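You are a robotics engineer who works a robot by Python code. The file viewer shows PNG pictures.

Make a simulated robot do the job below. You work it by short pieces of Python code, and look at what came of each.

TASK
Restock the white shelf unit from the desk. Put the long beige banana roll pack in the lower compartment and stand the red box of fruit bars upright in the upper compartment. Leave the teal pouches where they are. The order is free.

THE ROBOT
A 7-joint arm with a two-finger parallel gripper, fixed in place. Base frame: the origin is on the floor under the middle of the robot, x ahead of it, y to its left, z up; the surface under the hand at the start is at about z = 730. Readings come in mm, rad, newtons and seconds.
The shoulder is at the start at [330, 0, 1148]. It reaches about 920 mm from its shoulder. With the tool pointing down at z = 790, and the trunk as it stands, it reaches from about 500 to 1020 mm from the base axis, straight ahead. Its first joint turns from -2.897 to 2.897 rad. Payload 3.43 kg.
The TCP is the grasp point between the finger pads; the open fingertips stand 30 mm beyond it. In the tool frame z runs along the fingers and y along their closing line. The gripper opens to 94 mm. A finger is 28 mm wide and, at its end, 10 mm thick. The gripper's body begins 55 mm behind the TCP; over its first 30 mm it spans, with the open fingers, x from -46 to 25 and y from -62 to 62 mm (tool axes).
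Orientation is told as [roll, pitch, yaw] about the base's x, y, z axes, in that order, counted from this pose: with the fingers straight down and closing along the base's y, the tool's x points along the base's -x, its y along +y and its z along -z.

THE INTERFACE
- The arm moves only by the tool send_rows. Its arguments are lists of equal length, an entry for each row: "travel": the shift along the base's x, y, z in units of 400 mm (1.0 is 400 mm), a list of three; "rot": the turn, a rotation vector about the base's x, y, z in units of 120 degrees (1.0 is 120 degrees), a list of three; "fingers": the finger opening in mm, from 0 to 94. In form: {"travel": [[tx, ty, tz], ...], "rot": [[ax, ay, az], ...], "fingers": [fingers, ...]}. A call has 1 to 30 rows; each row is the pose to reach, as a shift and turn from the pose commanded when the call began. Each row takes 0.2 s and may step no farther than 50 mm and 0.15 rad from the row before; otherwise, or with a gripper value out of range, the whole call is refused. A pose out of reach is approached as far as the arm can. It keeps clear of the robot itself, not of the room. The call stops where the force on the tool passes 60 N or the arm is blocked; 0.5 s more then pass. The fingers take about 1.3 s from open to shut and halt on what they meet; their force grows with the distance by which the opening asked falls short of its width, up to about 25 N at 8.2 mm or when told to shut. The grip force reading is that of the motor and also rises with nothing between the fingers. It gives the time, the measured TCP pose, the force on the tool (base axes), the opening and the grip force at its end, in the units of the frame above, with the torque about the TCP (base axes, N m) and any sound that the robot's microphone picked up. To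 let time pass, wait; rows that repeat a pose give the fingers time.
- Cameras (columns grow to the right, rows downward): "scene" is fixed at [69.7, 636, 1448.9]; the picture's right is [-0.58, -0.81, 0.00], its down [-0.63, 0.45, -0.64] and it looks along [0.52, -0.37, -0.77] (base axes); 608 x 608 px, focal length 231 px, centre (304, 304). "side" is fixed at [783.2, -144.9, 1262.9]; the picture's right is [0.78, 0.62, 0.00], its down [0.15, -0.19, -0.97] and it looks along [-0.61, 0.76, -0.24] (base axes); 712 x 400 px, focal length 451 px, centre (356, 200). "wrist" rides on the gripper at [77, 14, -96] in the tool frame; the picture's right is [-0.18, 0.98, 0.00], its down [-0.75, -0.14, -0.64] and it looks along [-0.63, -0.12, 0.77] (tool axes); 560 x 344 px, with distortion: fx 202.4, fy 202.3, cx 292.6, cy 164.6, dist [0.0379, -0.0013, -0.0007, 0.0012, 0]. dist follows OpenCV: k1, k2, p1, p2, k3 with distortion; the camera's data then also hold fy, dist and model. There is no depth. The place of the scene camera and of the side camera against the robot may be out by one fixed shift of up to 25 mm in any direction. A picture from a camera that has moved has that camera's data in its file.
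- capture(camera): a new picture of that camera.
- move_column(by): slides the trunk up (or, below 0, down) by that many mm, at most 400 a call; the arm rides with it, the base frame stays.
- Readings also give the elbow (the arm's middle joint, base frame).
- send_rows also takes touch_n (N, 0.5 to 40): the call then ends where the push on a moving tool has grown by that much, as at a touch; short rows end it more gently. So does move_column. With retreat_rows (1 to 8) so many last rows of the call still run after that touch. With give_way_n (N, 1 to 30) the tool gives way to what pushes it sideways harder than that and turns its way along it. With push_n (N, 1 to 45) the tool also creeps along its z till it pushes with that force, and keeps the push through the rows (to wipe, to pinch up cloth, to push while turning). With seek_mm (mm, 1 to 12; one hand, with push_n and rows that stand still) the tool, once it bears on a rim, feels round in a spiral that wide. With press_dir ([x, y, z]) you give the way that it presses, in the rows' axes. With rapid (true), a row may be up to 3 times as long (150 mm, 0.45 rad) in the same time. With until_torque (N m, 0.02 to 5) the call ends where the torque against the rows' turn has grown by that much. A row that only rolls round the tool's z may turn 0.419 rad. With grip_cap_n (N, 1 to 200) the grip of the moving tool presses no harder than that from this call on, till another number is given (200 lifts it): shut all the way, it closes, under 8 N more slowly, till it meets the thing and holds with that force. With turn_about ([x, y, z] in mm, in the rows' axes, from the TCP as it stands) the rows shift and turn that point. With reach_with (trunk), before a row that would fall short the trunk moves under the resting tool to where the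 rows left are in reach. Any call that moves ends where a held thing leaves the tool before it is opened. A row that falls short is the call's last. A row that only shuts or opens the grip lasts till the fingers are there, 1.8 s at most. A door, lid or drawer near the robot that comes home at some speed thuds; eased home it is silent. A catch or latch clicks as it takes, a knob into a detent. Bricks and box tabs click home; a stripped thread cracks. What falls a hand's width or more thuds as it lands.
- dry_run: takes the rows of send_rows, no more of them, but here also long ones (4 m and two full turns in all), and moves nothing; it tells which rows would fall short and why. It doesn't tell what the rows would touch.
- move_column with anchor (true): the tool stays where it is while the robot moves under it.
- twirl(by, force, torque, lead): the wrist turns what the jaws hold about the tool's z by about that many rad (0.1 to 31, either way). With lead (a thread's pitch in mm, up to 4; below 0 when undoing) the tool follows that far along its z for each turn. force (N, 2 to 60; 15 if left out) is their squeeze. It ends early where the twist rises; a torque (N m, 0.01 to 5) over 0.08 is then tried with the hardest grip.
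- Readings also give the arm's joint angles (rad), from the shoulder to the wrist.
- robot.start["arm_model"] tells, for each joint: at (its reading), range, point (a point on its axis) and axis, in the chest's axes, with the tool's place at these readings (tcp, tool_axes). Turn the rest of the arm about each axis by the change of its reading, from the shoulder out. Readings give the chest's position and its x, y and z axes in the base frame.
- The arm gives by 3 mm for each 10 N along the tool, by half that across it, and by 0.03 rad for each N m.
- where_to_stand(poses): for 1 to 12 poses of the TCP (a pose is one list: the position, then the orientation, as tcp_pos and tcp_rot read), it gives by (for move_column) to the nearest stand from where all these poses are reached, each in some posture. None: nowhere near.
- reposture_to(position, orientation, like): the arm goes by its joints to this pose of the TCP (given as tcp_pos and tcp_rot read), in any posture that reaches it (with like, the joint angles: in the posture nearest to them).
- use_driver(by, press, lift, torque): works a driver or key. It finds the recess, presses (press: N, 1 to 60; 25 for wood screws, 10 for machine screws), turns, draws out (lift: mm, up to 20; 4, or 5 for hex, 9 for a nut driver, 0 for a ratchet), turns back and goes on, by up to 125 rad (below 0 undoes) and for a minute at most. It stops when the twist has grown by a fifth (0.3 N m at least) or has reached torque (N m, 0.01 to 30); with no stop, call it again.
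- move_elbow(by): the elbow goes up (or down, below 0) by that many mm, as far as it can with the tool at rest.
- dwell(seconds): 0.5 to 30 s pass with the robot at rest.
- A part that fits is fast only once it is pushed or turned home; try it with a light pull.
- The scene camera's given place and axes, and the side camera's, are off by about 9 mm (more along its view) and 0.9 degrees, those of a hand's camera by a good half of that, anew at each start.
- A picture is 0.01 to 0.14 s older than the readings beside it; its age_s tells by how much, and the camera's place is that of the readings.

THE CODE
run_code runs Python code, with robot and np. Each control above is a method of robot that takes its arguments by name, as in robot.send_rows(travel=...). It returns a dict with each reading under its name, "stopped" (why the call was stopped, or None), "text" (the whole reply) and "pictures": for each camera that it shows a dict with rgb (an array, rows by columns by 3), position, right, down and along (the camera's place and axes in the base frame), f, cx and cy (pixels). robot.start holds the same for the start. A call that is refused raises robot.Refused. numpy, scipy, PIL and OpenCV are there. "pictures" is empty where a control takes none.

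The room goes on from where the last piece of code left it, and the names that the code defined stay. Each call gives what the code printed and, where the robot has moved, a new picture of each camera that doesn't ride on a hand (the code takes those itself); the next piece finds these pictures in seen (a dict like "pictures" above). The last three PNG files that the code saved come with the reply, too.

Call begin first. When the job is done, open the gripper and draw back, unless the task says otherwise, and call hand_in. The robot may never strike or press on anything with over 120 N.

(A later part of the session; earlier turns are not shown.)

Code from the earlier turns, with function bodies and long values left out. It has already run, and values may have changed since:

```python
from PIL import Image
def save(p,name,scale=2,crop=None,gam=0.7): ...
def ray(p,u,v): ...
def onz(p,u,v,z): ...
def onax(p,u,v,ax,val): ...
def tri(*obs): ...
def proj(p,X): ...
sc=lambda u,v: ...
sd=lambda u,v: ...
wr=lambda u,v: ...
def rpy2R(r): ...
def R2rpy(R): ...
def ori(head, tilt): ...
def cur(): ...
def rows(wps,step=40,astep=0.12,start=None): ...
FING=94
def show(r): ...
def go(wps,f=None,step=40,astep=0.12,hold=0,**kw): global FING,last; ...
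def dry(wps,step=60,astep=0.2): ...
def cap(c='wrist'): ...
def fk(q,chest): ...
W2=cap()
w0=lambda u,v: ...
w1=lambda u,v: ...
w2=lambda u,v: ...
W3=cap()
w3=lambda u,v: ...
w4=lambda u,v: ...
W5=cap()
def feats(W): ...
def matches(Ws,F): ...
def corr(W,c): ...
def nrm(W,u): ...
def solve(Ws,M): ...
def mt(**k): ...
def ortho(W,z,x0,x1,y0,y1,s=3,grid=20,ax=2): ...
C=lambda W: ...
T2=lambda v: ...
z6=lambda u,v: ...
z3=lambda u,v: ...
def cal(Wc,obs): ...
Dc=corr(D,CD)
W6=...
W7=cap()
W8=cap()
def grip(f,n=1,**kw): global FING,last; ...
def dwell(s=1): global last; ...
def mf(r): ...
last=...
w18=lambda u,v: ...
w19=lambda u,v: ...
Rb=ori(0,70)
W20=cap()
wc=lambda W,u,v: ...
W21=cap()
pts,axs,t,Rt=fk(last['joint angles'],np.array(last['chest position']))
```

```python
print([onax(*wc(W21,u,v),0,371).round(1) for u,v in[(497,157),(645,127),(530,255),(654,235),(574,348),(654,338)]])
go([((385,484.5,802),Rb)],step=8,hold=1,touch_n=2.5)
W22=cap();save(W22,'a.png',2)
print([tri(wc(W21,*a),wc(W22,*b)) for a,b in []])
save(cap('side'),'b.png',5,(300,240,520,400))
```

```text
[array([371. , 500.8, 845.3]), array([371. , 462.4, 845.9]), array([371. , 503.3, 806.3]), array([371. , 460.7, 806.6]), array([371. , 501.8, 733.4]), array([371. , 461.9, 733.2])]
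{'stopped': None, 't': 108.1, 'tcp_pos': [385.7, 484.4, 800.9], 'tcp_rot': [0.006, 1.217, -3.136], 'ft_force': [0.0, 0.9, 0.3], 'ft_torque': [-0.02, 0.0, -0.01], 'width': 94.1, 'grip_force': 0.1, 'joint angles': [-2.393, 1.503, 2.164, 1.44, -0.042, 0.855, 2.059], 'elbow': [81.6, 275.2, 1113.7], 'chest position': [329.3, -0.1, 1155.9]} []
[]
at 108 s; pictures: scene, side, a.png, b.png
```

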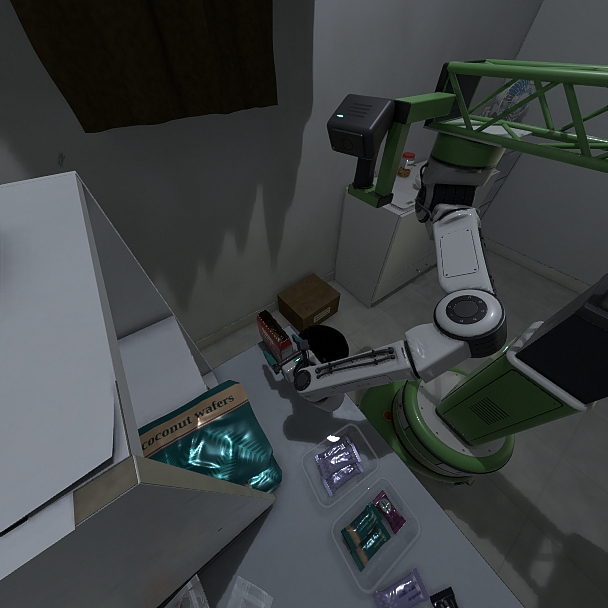

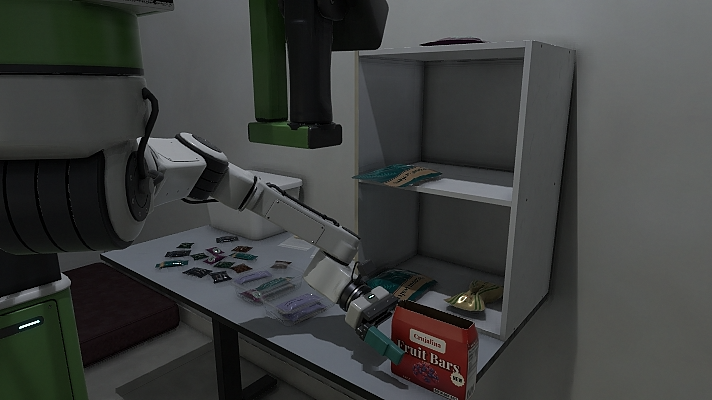

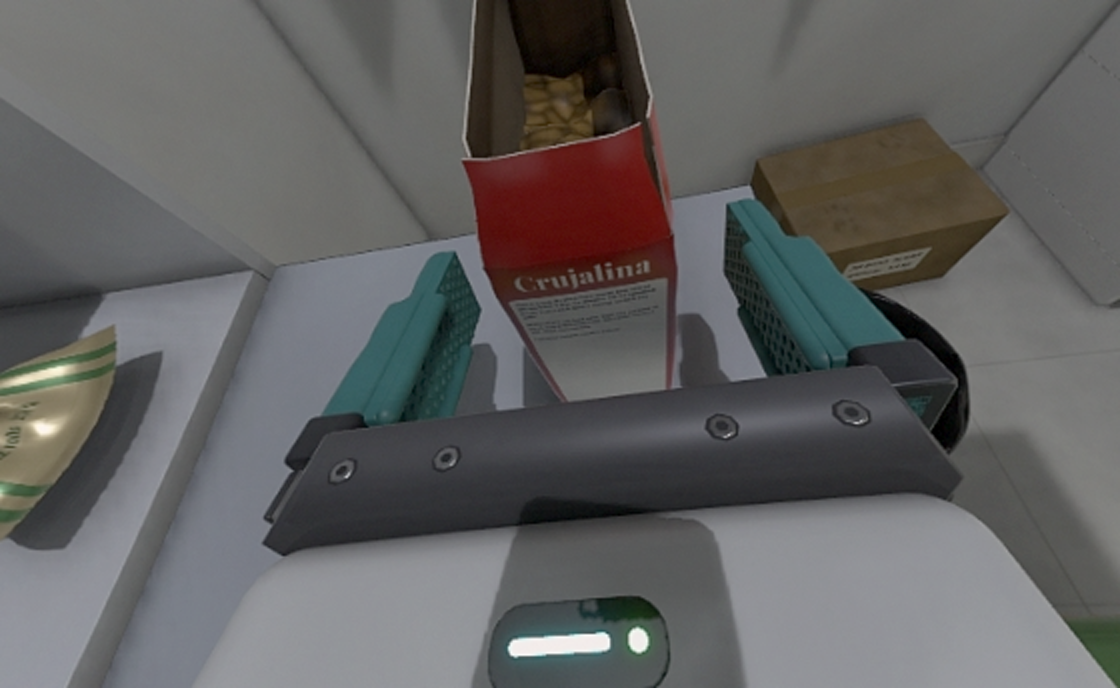

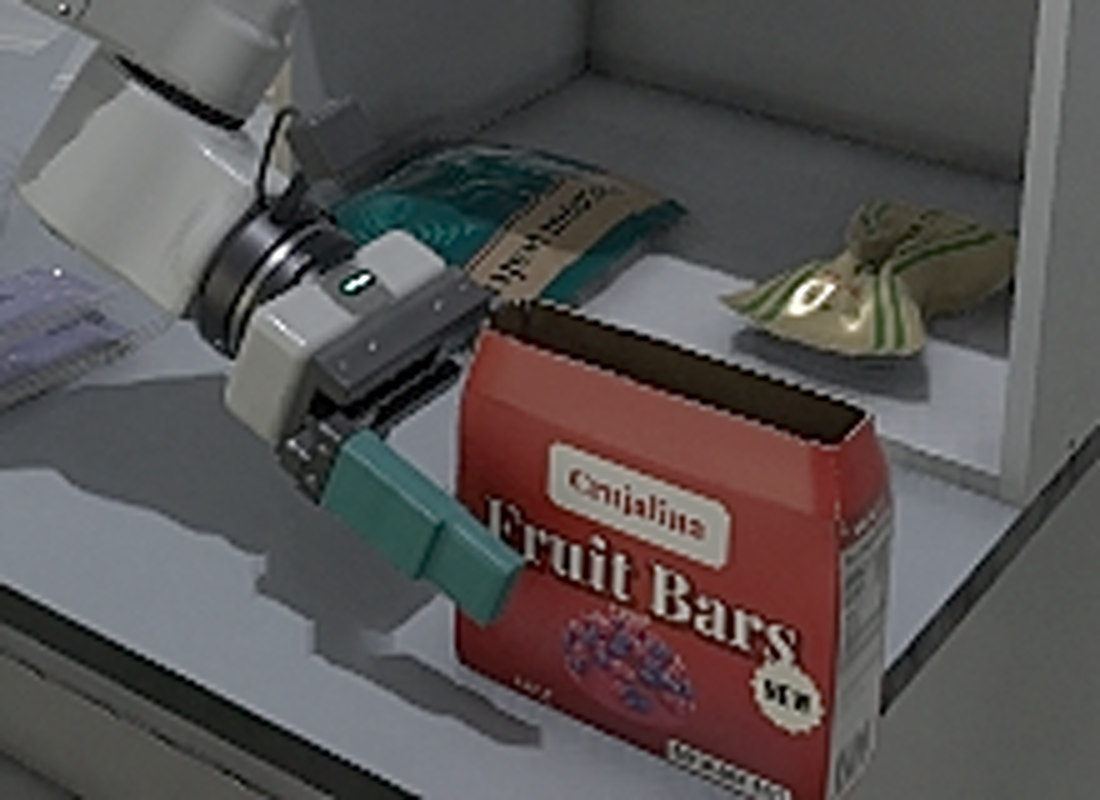

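```python
T=[tri(wc(W21,*a),wc(W22,*b)) for a,b in [((513,193),(509,303)),((641,169),(667,278)),((497,157),(484,269)),((645,127),(674,235))]]
print(T)
xf=np.mean([t[0][0] for t in T[:2]]);print(xf)
xt=min(408,xf+43-7)
go([((xt,483,801),Rb)],step=4,hold=1,touch_n=2)
grip(60,2);
for f in (50,46,42):
    grip(f,3)
W23=cap();save(W23,'a.png',2)
save(cap('side'),'b.png',5,(300,240,520,400))
```

```text
[(array([368.1, 499.9, 835.8]), [0.3, 0.3]), (array([369. , 464.2, 835.3]), [0.2, 0.2]), (array([369.7, 501.2, 846.6]), [0.8, 0.8]), (array([372.8, 462.3, 844.5]), [0.2, 0.2])]
368.55
{'stopped': None, 't': 109.7, 'tcp_pos': [404.2, 482.2, 801.8], 'tcp_rot': [0.004, 1.217, -3.136], 'ft_force': [-0.5, 0.3, -0.1], 'ft_torque': [0.02, 0.01, -0.04], 'width': 94.1, 'grip_force': 0.0, 'joint angles': [-2.375, 1.501, 2.155, 1.471, -0.044, 0.806, 2.054], 'elbow': [86.8, 279.3, 1106.3], 'chest position': [329.3, -0.1, 1155.9]} []
{'stopped': None, 't': 111.9, 'tcp_pos': [404.1, 482.1, 801.4], 'tcp_rot': [-0.008, 1.219, 3.136], 'ft_force': [0.1, -0.1, 0.4], 'ft_torque': [-0.04, 0.0, 0.01], 'width': 62.0, 'grip_force': 0.0, 'joint angles': [-2.377, 1.496, 2.152, 1.47, -0.042, 0.808, 2.056], 'elbow': [85.9, 275.0, 1107.0], 'chest position': [329.3, -0.1, 1155.9]} []
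{'stopped': None, 't': 113.3, 'tcp_pos': [404.3, 482.4, 801.5], 'tcp_rot': [-0.003, 1.218, 3.141], 'ft_force': [0.4, -0.7, 0.4], 'ft_torque': [-0.02, 0.03, 0.01], 'width': 50.4, 'grip_force': 0.4, 'joint angles': [-2.377, 1.496, 2.152, 1.47, -0.042, 0.81, 2.056], 'elbow': [87.9, 278.3, 1106.3], 'chest position': [329.4, -0.1, 1155.9]} []
{'stopped': None, 't': 114.5, 'tcp_pos': [404.1, 482.6, 801.3], 'tcp_rot': [-0.003, 1.22, -3.143], 'ft_force': [0.2, -0.3, -0.2], 'ft_torque': [-0.03, -0.08, 0.0], 'width': 49.6, 'grip_force': 8.7, 'joint angles': [-2.377, 1.494, 2.152, 1.466, -0.04, 0.812, 2.054], 'elbow': [87.9, 278.3, 1106.3], 'chest position': [329.3, -0.1, 1155.9]} []
{'stopped': None, 't': 115.3, 'tcp_pos': [404.2, 482.6, 801.3], 'tcp_rot': [-0.003, 1.22, -3.143], 'ft_force': [-0.9, -0.1, 0.4], 'ft_torque': [-0.05, -0.09, -0.01], 'width': 49.6, 'grip_force': 8.1, 'joint angles': [-2.377, 1.494, 2.152, 1.466, -0.04, 0.812, 2.054], 'elbow': [87.9, 278.3, 1106.3], 'chest position': [329.3, -0.1, 1155.9]} []
at 115 s; pictures: scene, side, a.png, b.png
```

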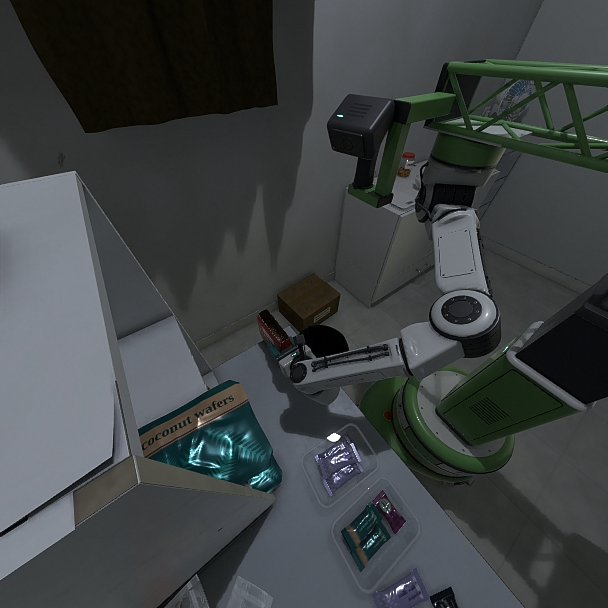

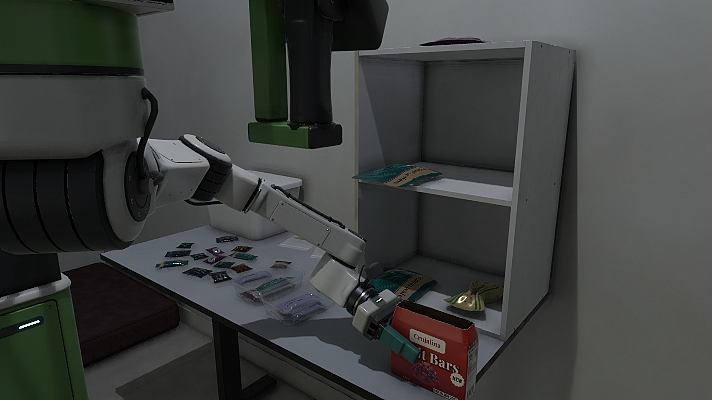

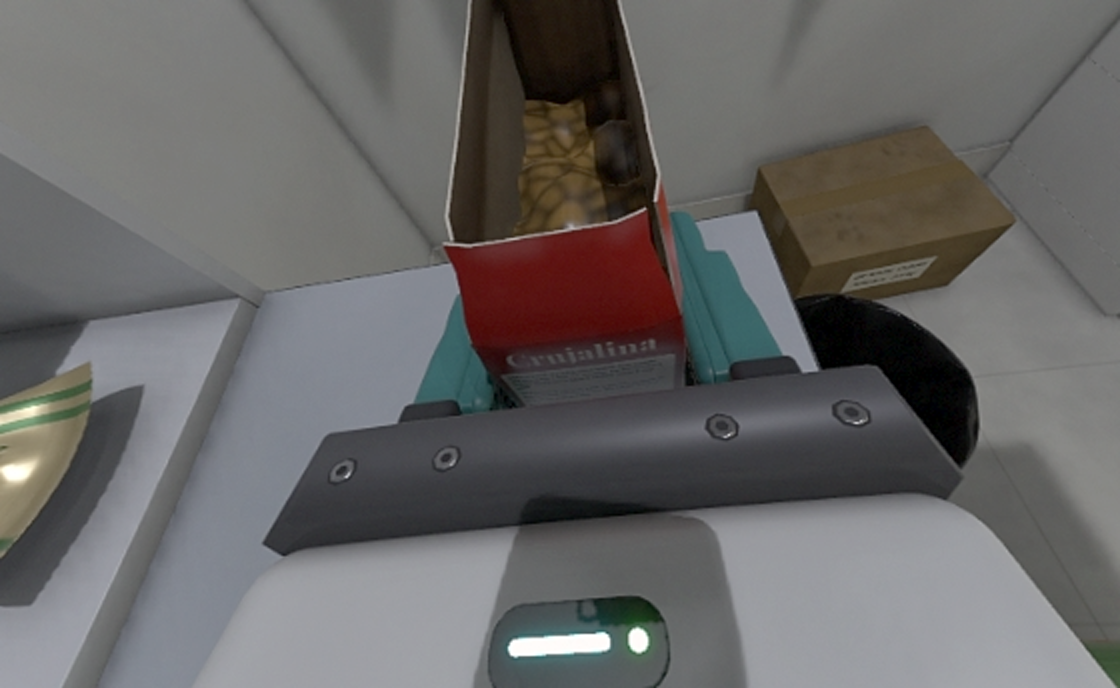

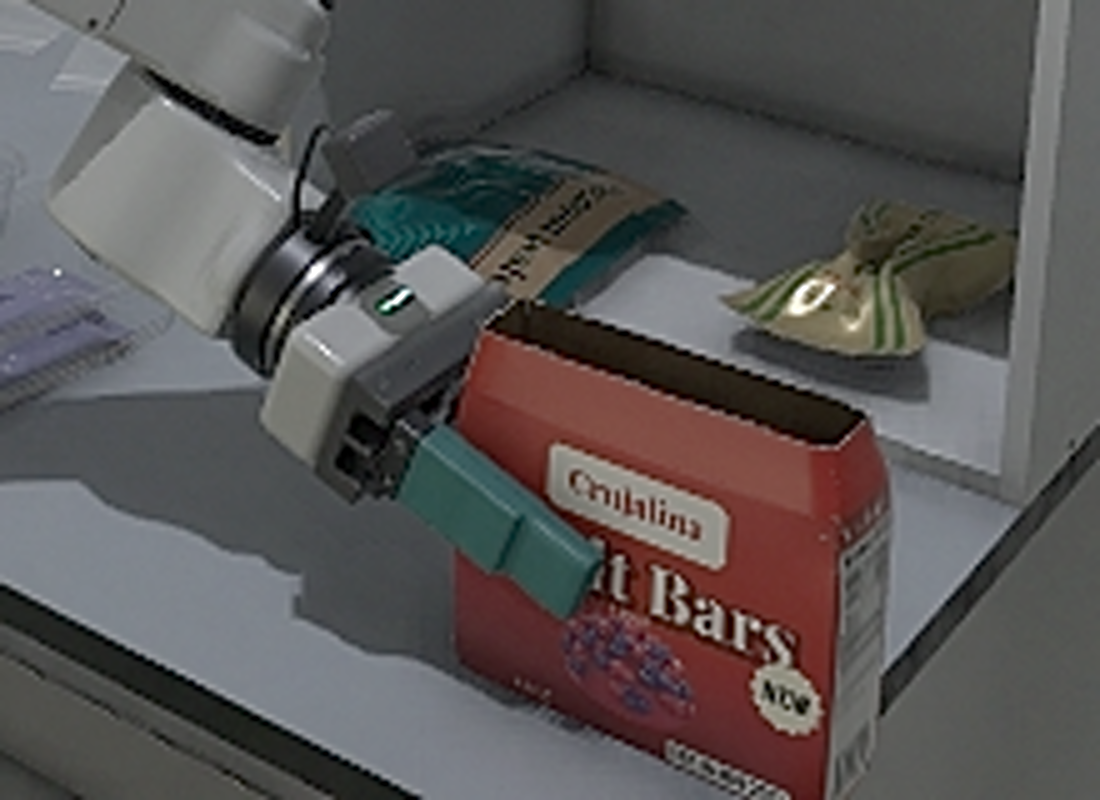

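```python
grip(40,3,grip_cap_n=15)
zg=last['tcp_pos'][2]
go([((404,482.5,817),Rb)],step=4,hold=1)
r=dwell(1);print(mf(r))
W24=cap();save(W24,'a.png',2)
save(cap('side'),'b.png',5,(300,240,520,400))
```

```text
{'stopped': None, 't': 116.1, 'tcp_pos': [404.2, 482.7, 801.3], 'tcp_rot': [-0.001, 1.22, -3.141], 'ft_force': [-0.3, 0.1, 0.9], 'ft_torque': [0.04, -0.17, -0.01], 'width': 49.4, 'grip_force': 13.9, 'joint angles': [-2.377, 1.494, 2.152, 1.466, -0.04, 0.812, 2.054], 'elbow': [87.9, 278.3, 1106.3], 'chest position': [329.3, -0.1, 1155.9]} []
{'stopped': None, 't': 117.2, 'tcp_pos': [404.8, 482.6, 818.5], 'tcp_rot': [-0.001, 1.219, -3.141], 'ft_force': [-1.6, 0.2, -2.0], 'ft_torque': [0.02, 0.09, -0.03], 'width': 49.4, 'grip_force': 14.4, 'joint angles': [-2.386, 1.529, 2.142, 1.506, -0.049, 0.798, 2.035], 'elbow': [83.1, 275.7, 1121.6], 'chest position': [329.3, -0.1, 1155.9]} []
{'stopped': None, 't': 118.2, 'tcp_pos': [404.9, 482.6, 818.2], 'tcp_rot': [-0.001, 1.219, -3.141], 'ft_force': [0.4, 0.8, -2.7], 'ft_torque': [0.01, 0.06, 0.0], 'width': 49.4, 'grip_force': 14.2, 'joint angles': [-2.386, 1.529, 2.142, 1.504, -0.049, 0.798, 2.037], 'elbow': [83.1, 275.7, 1121.6], 'chest position': [329.4, -0.1, 1155.9]} []
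[-0.29, -0.19, -1.47]
at 118 s; pictures: scene, side, a.png, b.png
```

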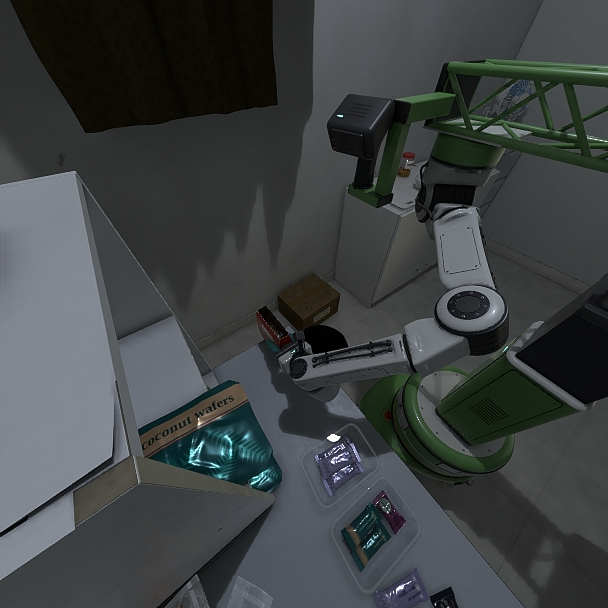

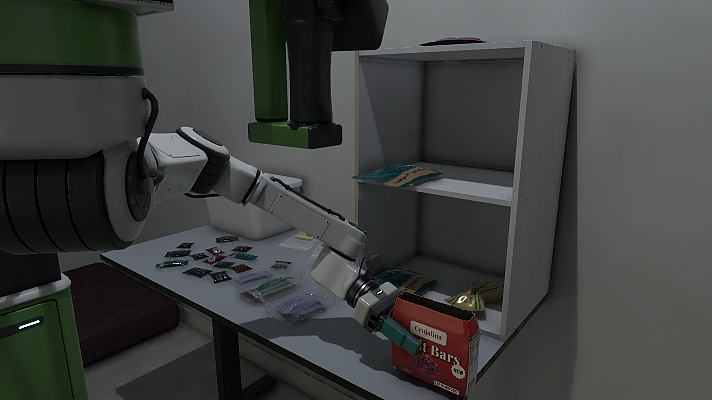

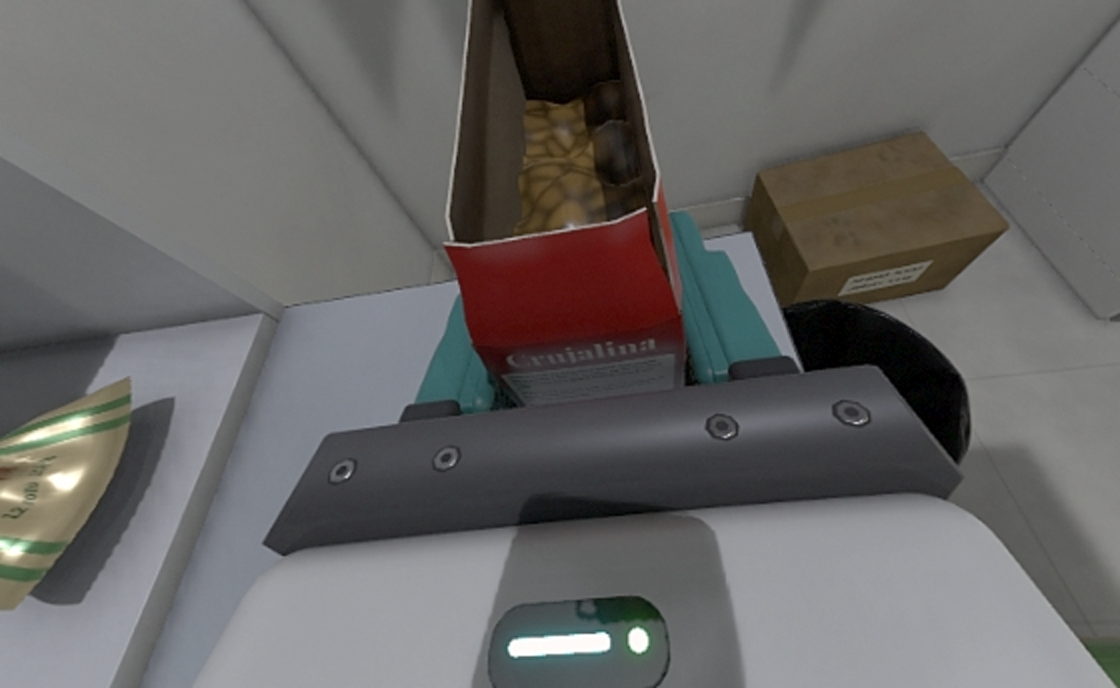

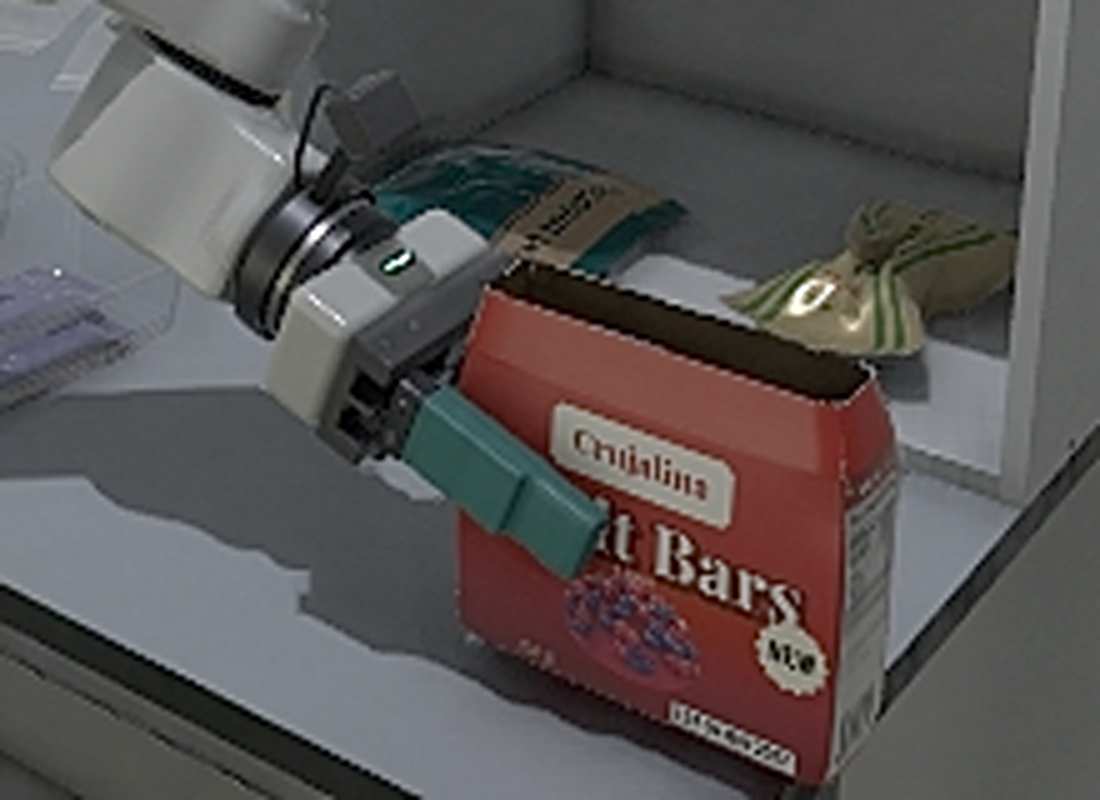

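```python
Ru=ori(90,70)
r=dry([((415,483,980),Rb),((420,505,1060),ori(45,70)),((385,535,1130),Ru),((385,775,1125),Ru),((385,775,1100),Ru)],step=50,astep=0.15)
if 'every row' in r['text']:
    go([((415,483,980),Rb)],step=15)
    go([((420,505,1060),ori(45,70)),((385,535,1130),Ru)],step=15,astep=0.06,hold=1)
    W25=cap();save(W25,'a.png',2)
    save(cap('side'),'b.png',4,(300,20,580,260))
    pts,axs,t,Rt=fk(last['joint angles'],np.array(last['chest position']));print(pts.round(),axs[5].round(2))
```

```text
22 every row is in reach
{'stopped': None, 't': 120.9, 'tcp_pos': [414.0, 481.9, 980.4], 'tcp_rot': [0.013, 1.224, -3.137], 'ft_force': [-0.3, 0.1, -2.3], 'ft_torque': [0.02, 0.06, -0.02], 'width': 49.4, 'grip_force': 14.3, 'joint angles': [-2.452, 1.854, 2.011, 1.721, -0.199, 0.796, 1.88], 'elbow': [72.8, 253.3, 1247.3], 'chest position': [329.2, -0.1, 1156.8]} []
{'stopped': None, 't': 126.8, 'tcp_pos': [386.2, 535.1, 1127.5], 'tcp_rot': [0.0, 1.222, -1.571], 'ft_force': [-0.3, 0.7, -1.8], 'ft_torque': [-0.1, -0.03, 0.02], 'width': 49.4, 'grip_force': 14.2, 'joint angles': [-2.477, 1.84, 1.419, 2.211, -0.656, -1.319, 1.618], 'elbow': [71.7, 248.8, 1261.3], 'chest position': [329.5, 0.2, 1156.6]} []
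[[ 330.    0. 1257.]
 [ 329.    0. 1157.]
 [ 245.   66. 1186.]
 [  72.  249. 1261.]
 [ 165.  310. 1268.]
 [ 385.  343. 1198.]
 [ 385.  409. 1174.]] [ 0.05 -0.34 -0.94]
at 127 s; pictures: scene, side, a.png, b.png
```

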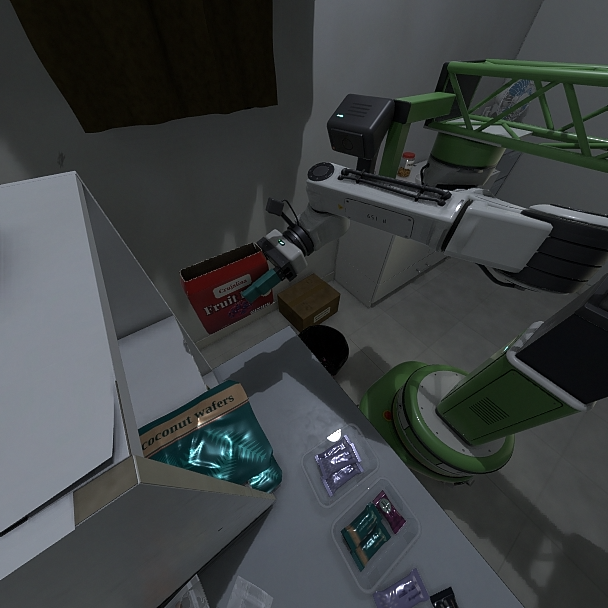

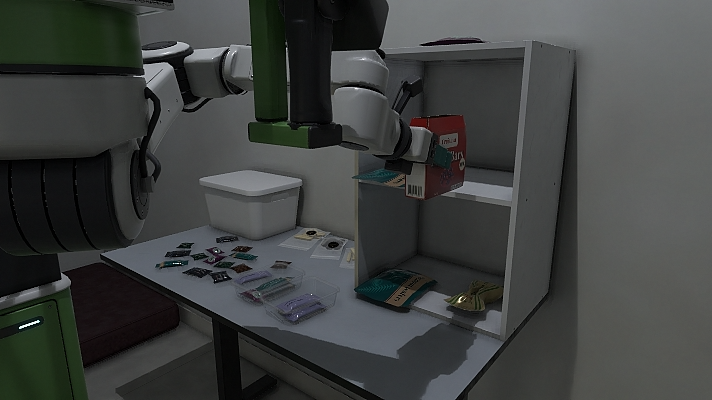

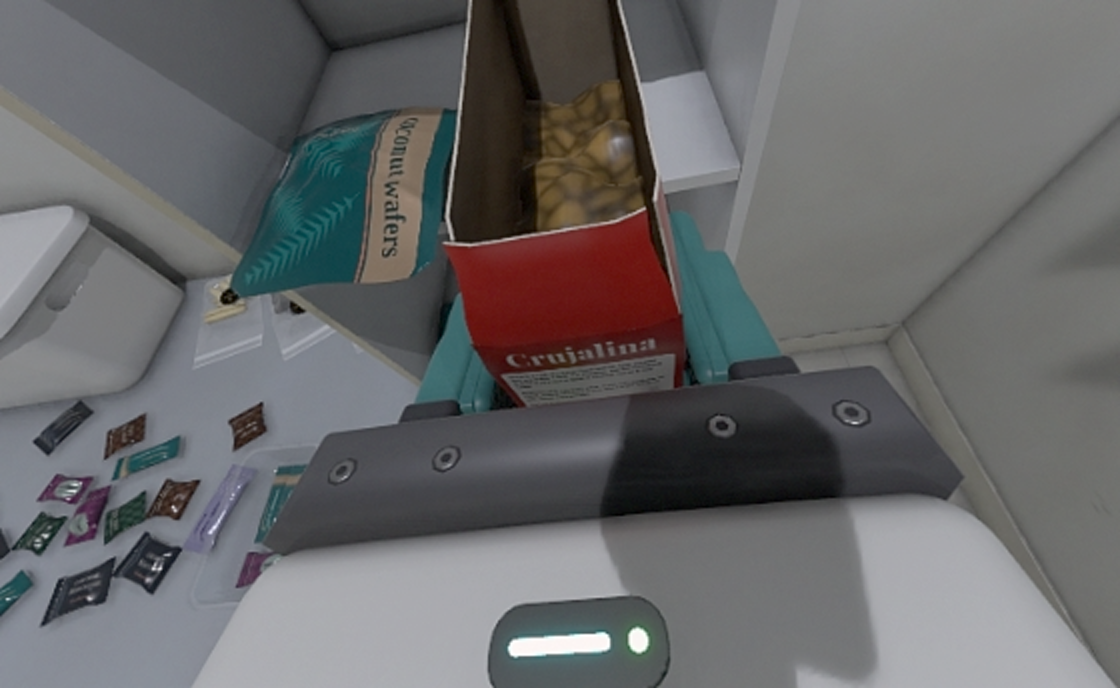

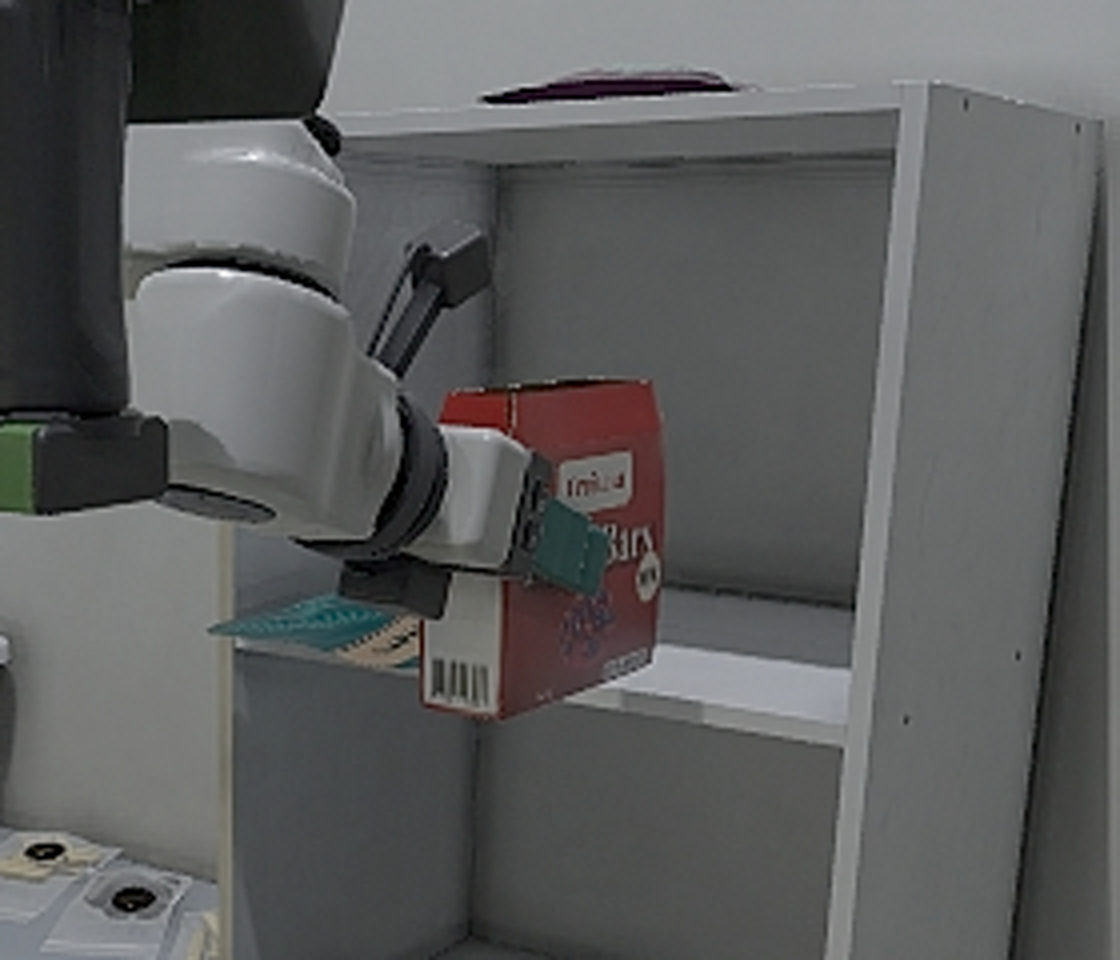

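```python
go([((385,680,1127),Ru)],step=12,touch_n=4)
if not last['stopped']:
    go([((385,770,1122),Ru)],step=10,hold=1,touch_n=4)
W26=cap();save(W26,'a.png',2)
save(cap('side'),'b.png',4,(300,20,580,260));save(cap('scene'),'c.png',4,(50,150,350,450))
pts,axs,t,Rt=fk(last['joint angles'],np.array(last['chest position']));print(pts.round(),axs[5].round(2))
```

```text
{'stopped': None, 't': 133.0, 'tcp_pos': [383.9, 681.2, 1129.5], 'tcp_rot': [0.0, 1.222, -1.572], 'ft_force': [-0.4, -0.6, -1.8], 'ft_torque': [-0.06, 0.0, 0.05], 'width': 49.4, 'grip_force': 14.1, 'joint angles': [-2.304, 1.784, 1.506, 1.696, -0.653, -1.026, 1.838], 'elbow': [115.3, 295.2, 1237.1], 'chest position': [329.4, 0.2, 1156.6]} []
{'stopped': None, 't': 136.9, 'tcp_pos': [386.1, 770.2, 1121.2], 'tcp_rot': [-0.02, 1.225, -1.582], 'ft_force': [-0.2, -0.2, -1.2], 'ft_torque': [-0.06, 0.03, -0.03], 'width': 49.4, 'grip_force': 13.9, 'joint angles': [-2.133, 1.733, 1.543, 1.295, -0.691, -0.845, 2.011], 'elbow': [166.7, 330.7, 1218.0], 'chest position': [329.4, 0.2, 1156.6]} []
[[ 329.    0. 1257.]
 [ 329.    0. 1157.]
 [ 271.   93. 1175.]
 [ 166.  330. 1218.]
 [ 209.  432. 1231.]
 [ 387.  577. 1191.]
 [ 386.  643. 1168.]] [ 0.42 -0.3  -0.85]
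at 137 s; pictures: scene, side, a.png, b.png, c.png
```

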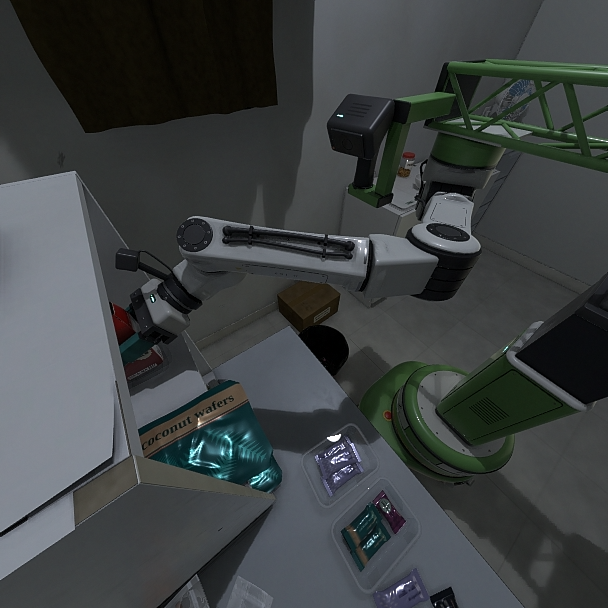

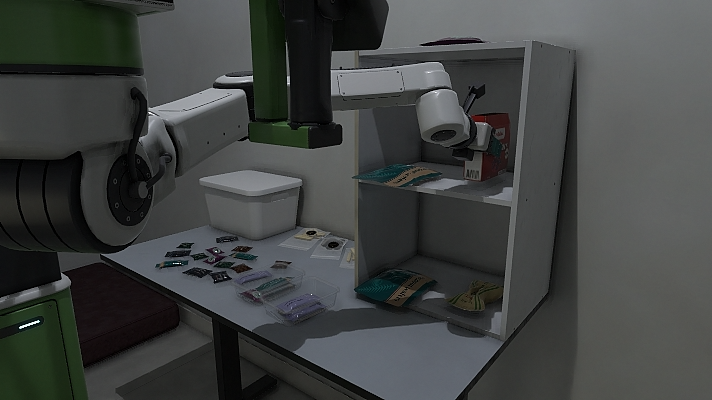

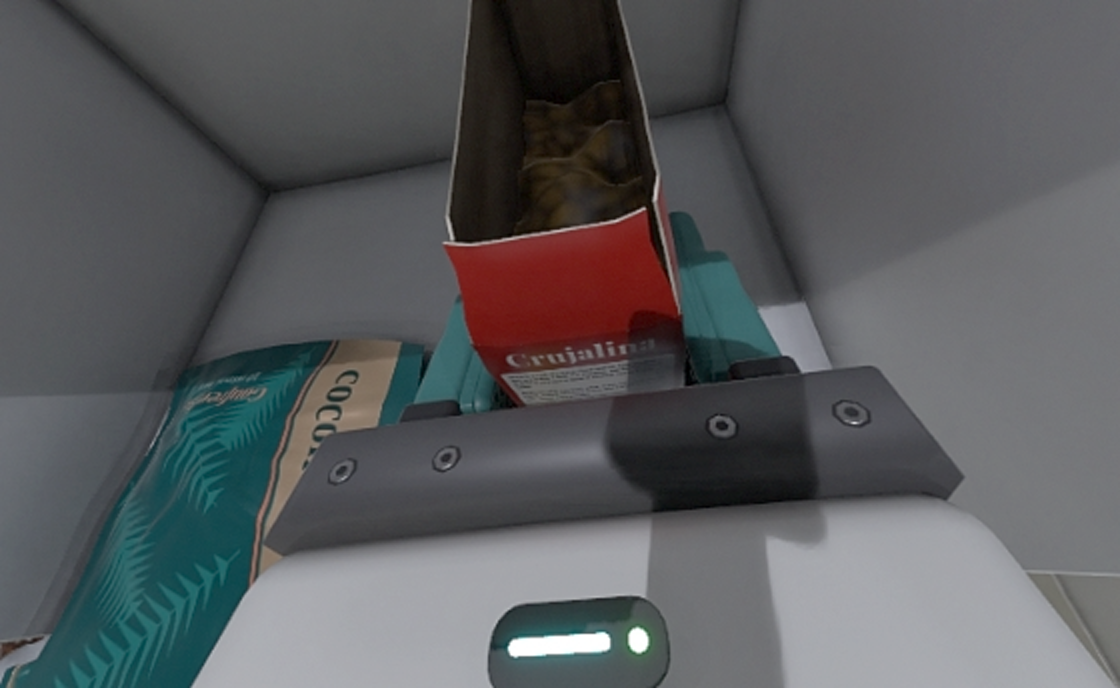

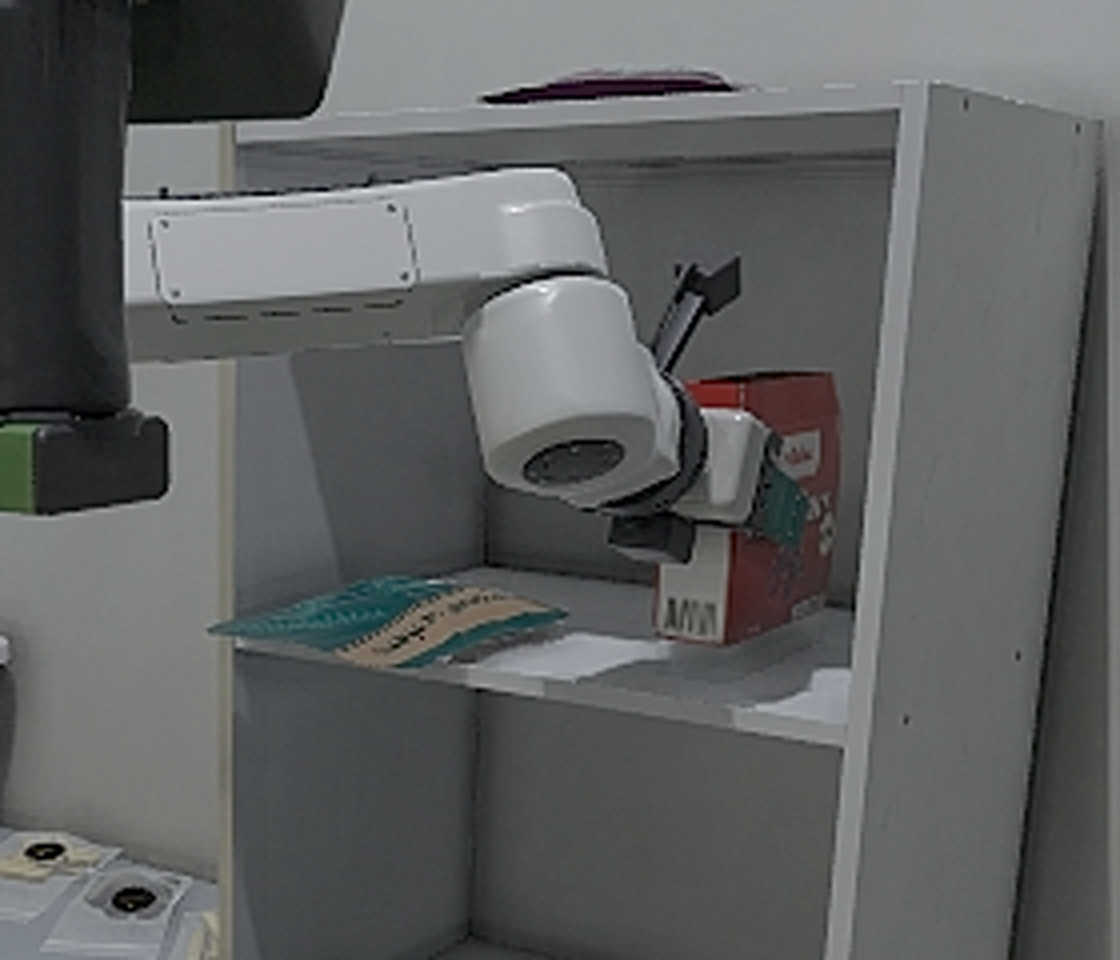

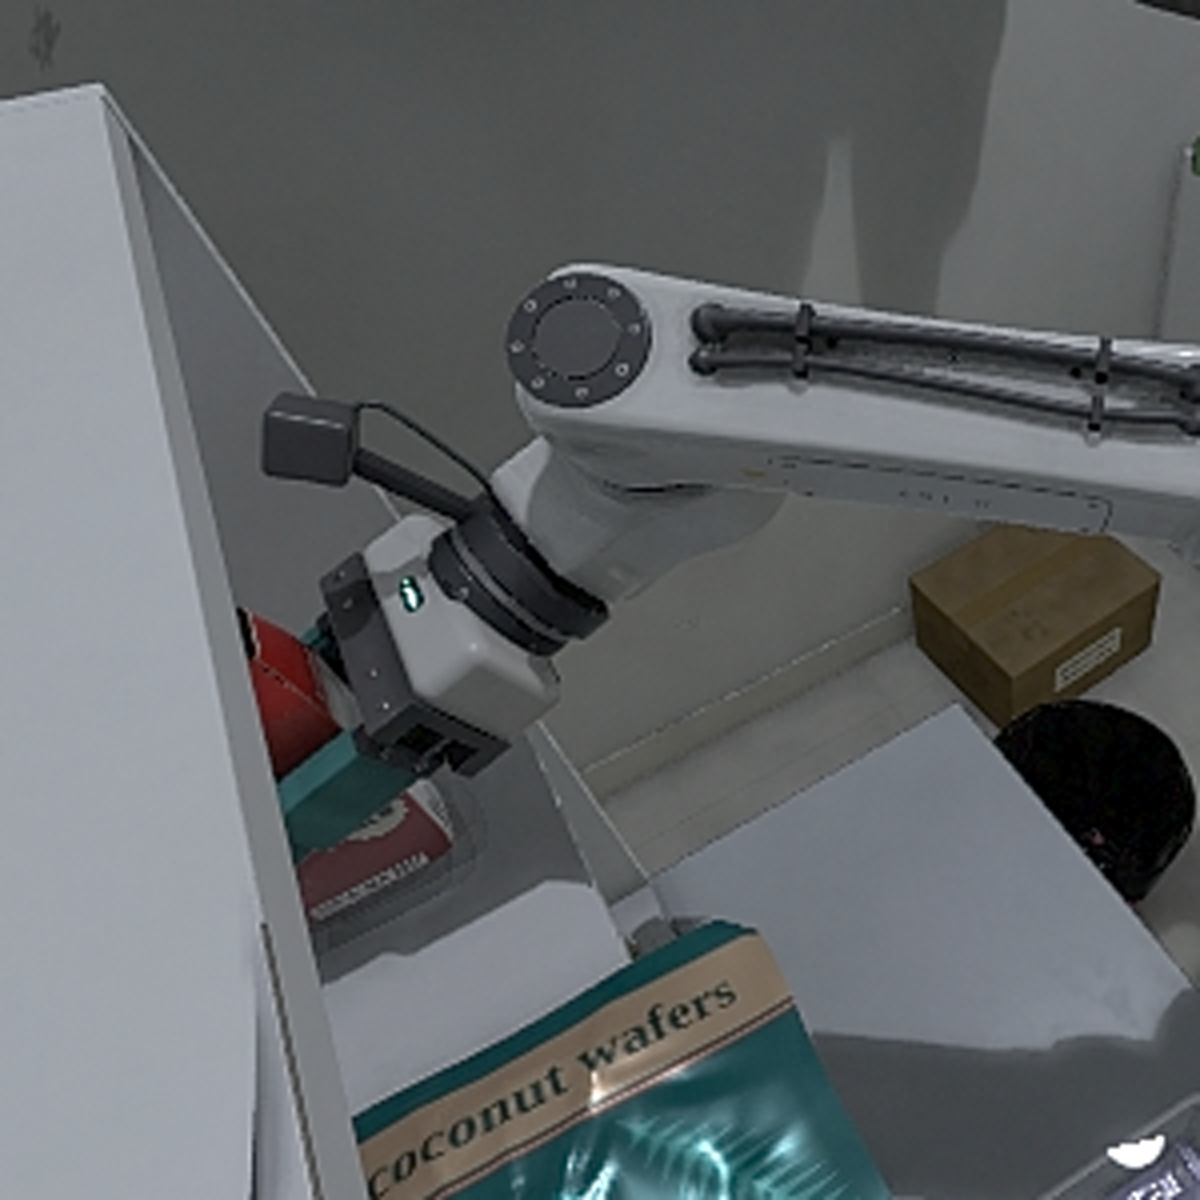

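```python
go([((386,770,1110),Ru)],step=3,touch_n=2.5)
if not last['stopped']:
    go([((386,770,1094),Ru)],step=1,touch_n=2.5)
r=dwell(1);print(mf(r))
W27=cap();save(W27,'a.png',2)
save(cap('side'),'b.png',6,(400,70,560,230))
```

```text
{'stopped': None, 't': 138.3, 'tcp_pos': [385.7, 770.1, 1107.8], 'tcp_rot': [0.001, 1.218, -1.571], 'ft_force': [0.1, -0.6, -1.3], 'ft_torque': [-0.05, 0.01, -0.01], 'width': 49.4, 'grip_force': 14.4, 'joint angles': [-2.138, 1.714, 1.548, 1.3, -0.682, -0.833, 2.005], 'elbow': [165.1, 330.9, 1211.9], 'chest position': [329.4, 0.2, 1156.6]} []
{'stopped': "stopped in row 10: the force on the tool changed by as much as was asked; the commanded pose now lies on the row's line, as far along as the tool got", 't': 140.8, 'tcp_pos': [385.8, 769.9, 1102.0], 'tcp_rot': [0.015, 1.222, -1.559], 'ft_force': [0.1, -0.1, -1.8], 'ft_torque': [-0.04, 0.03, 0.05], 'width': 49.4, 'grip_force': 14.3, 'joint angles': [-2.14, 1.702, 1.55, 1.309, -0.656, -0.831, 1.986], 'elbow': [163.5, 327.5, 1207.1], 'chest position': [329.4, 0.2, 1156.6]} []
{'stopped': None, 't': 141.8, 'tcp_pos': [385.8, 770.0, 1102.1], 'tcp_rot': [0.017, 1.223, -1.556], 'ft_force': [-0.3, 0.0, -1.5], 'ft_torque': [-0.08, -0.01, 0.01], 'width': 49.4, 'grip_force': 14.5, 'joint angles': [-2.14, 1.702, 1.55, 1.309, -0.656, -0.831, 1.986], 'elbow': [163.5, 327.5, 1207.1], 'chest position': [329.4, 0.2, 1156.6]} []
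[0.2, -0.05, -1.48]
at 142 s; pictures: scene, side, a.png, b.png
```

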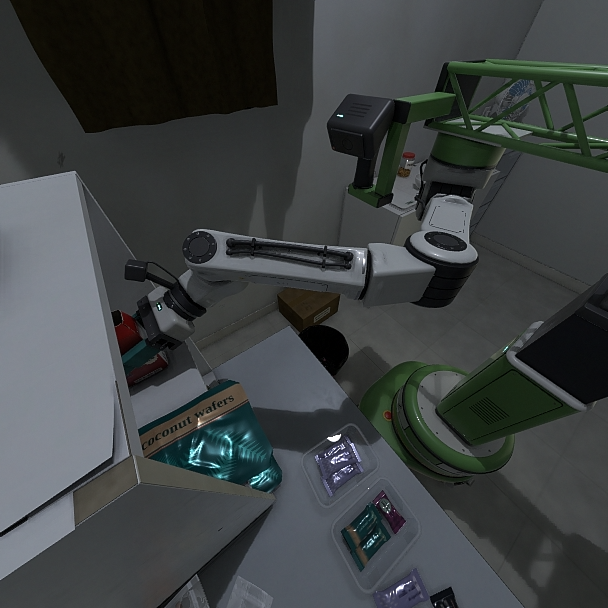

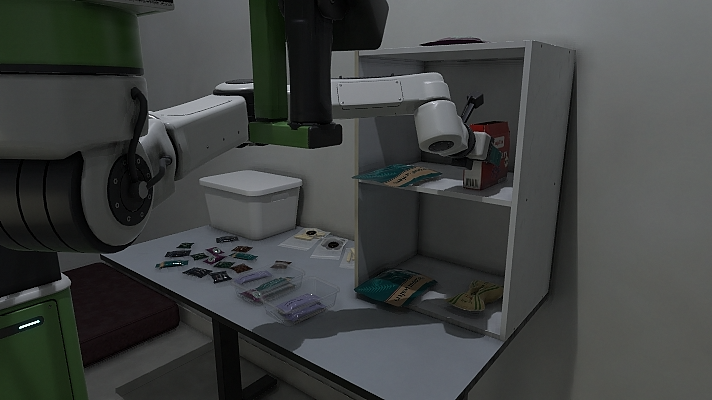

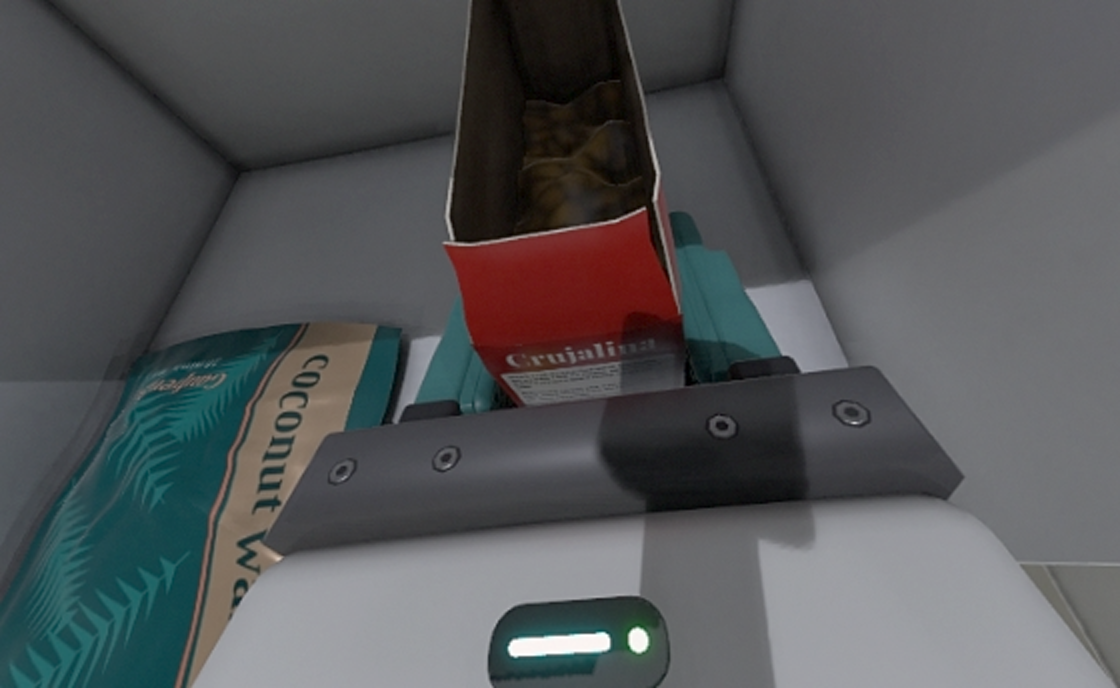

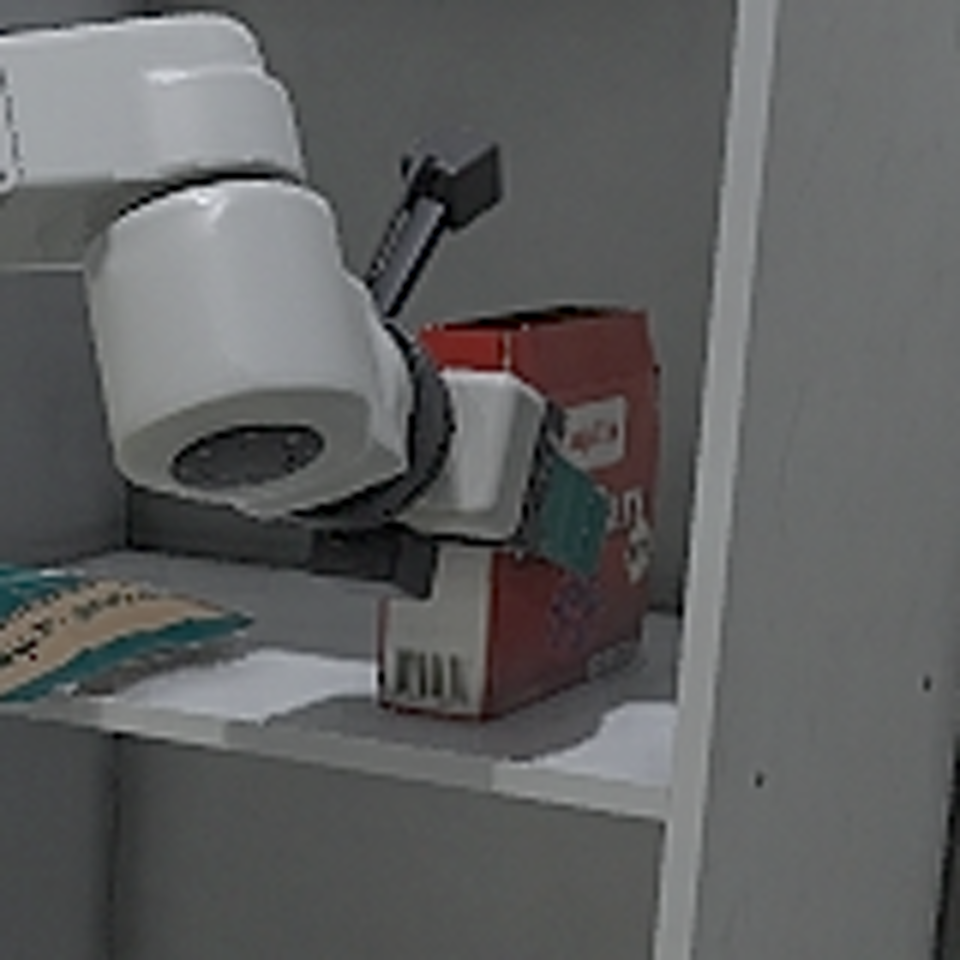

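```python
for i in range(6):
    r=robot.send_rows(travel=[[0,0,-1/400]]*5,rot=[[0,0,0]]*5,fingers=[FING]*5);last=r
    print(r['tcp_pos'],r['tcp_rot'],mf(r),r['ft_torque'],r['stopped'])
    if mf(r)[2]>-0.4: break
```

```text
[385.6, 769.8, 1101.3] [0.015, 1.226, -1.561] [0.72, 0.14, 0.55] [-0.14, -0.01, 0.02] None
at 143 s; pictures: scene, side
```

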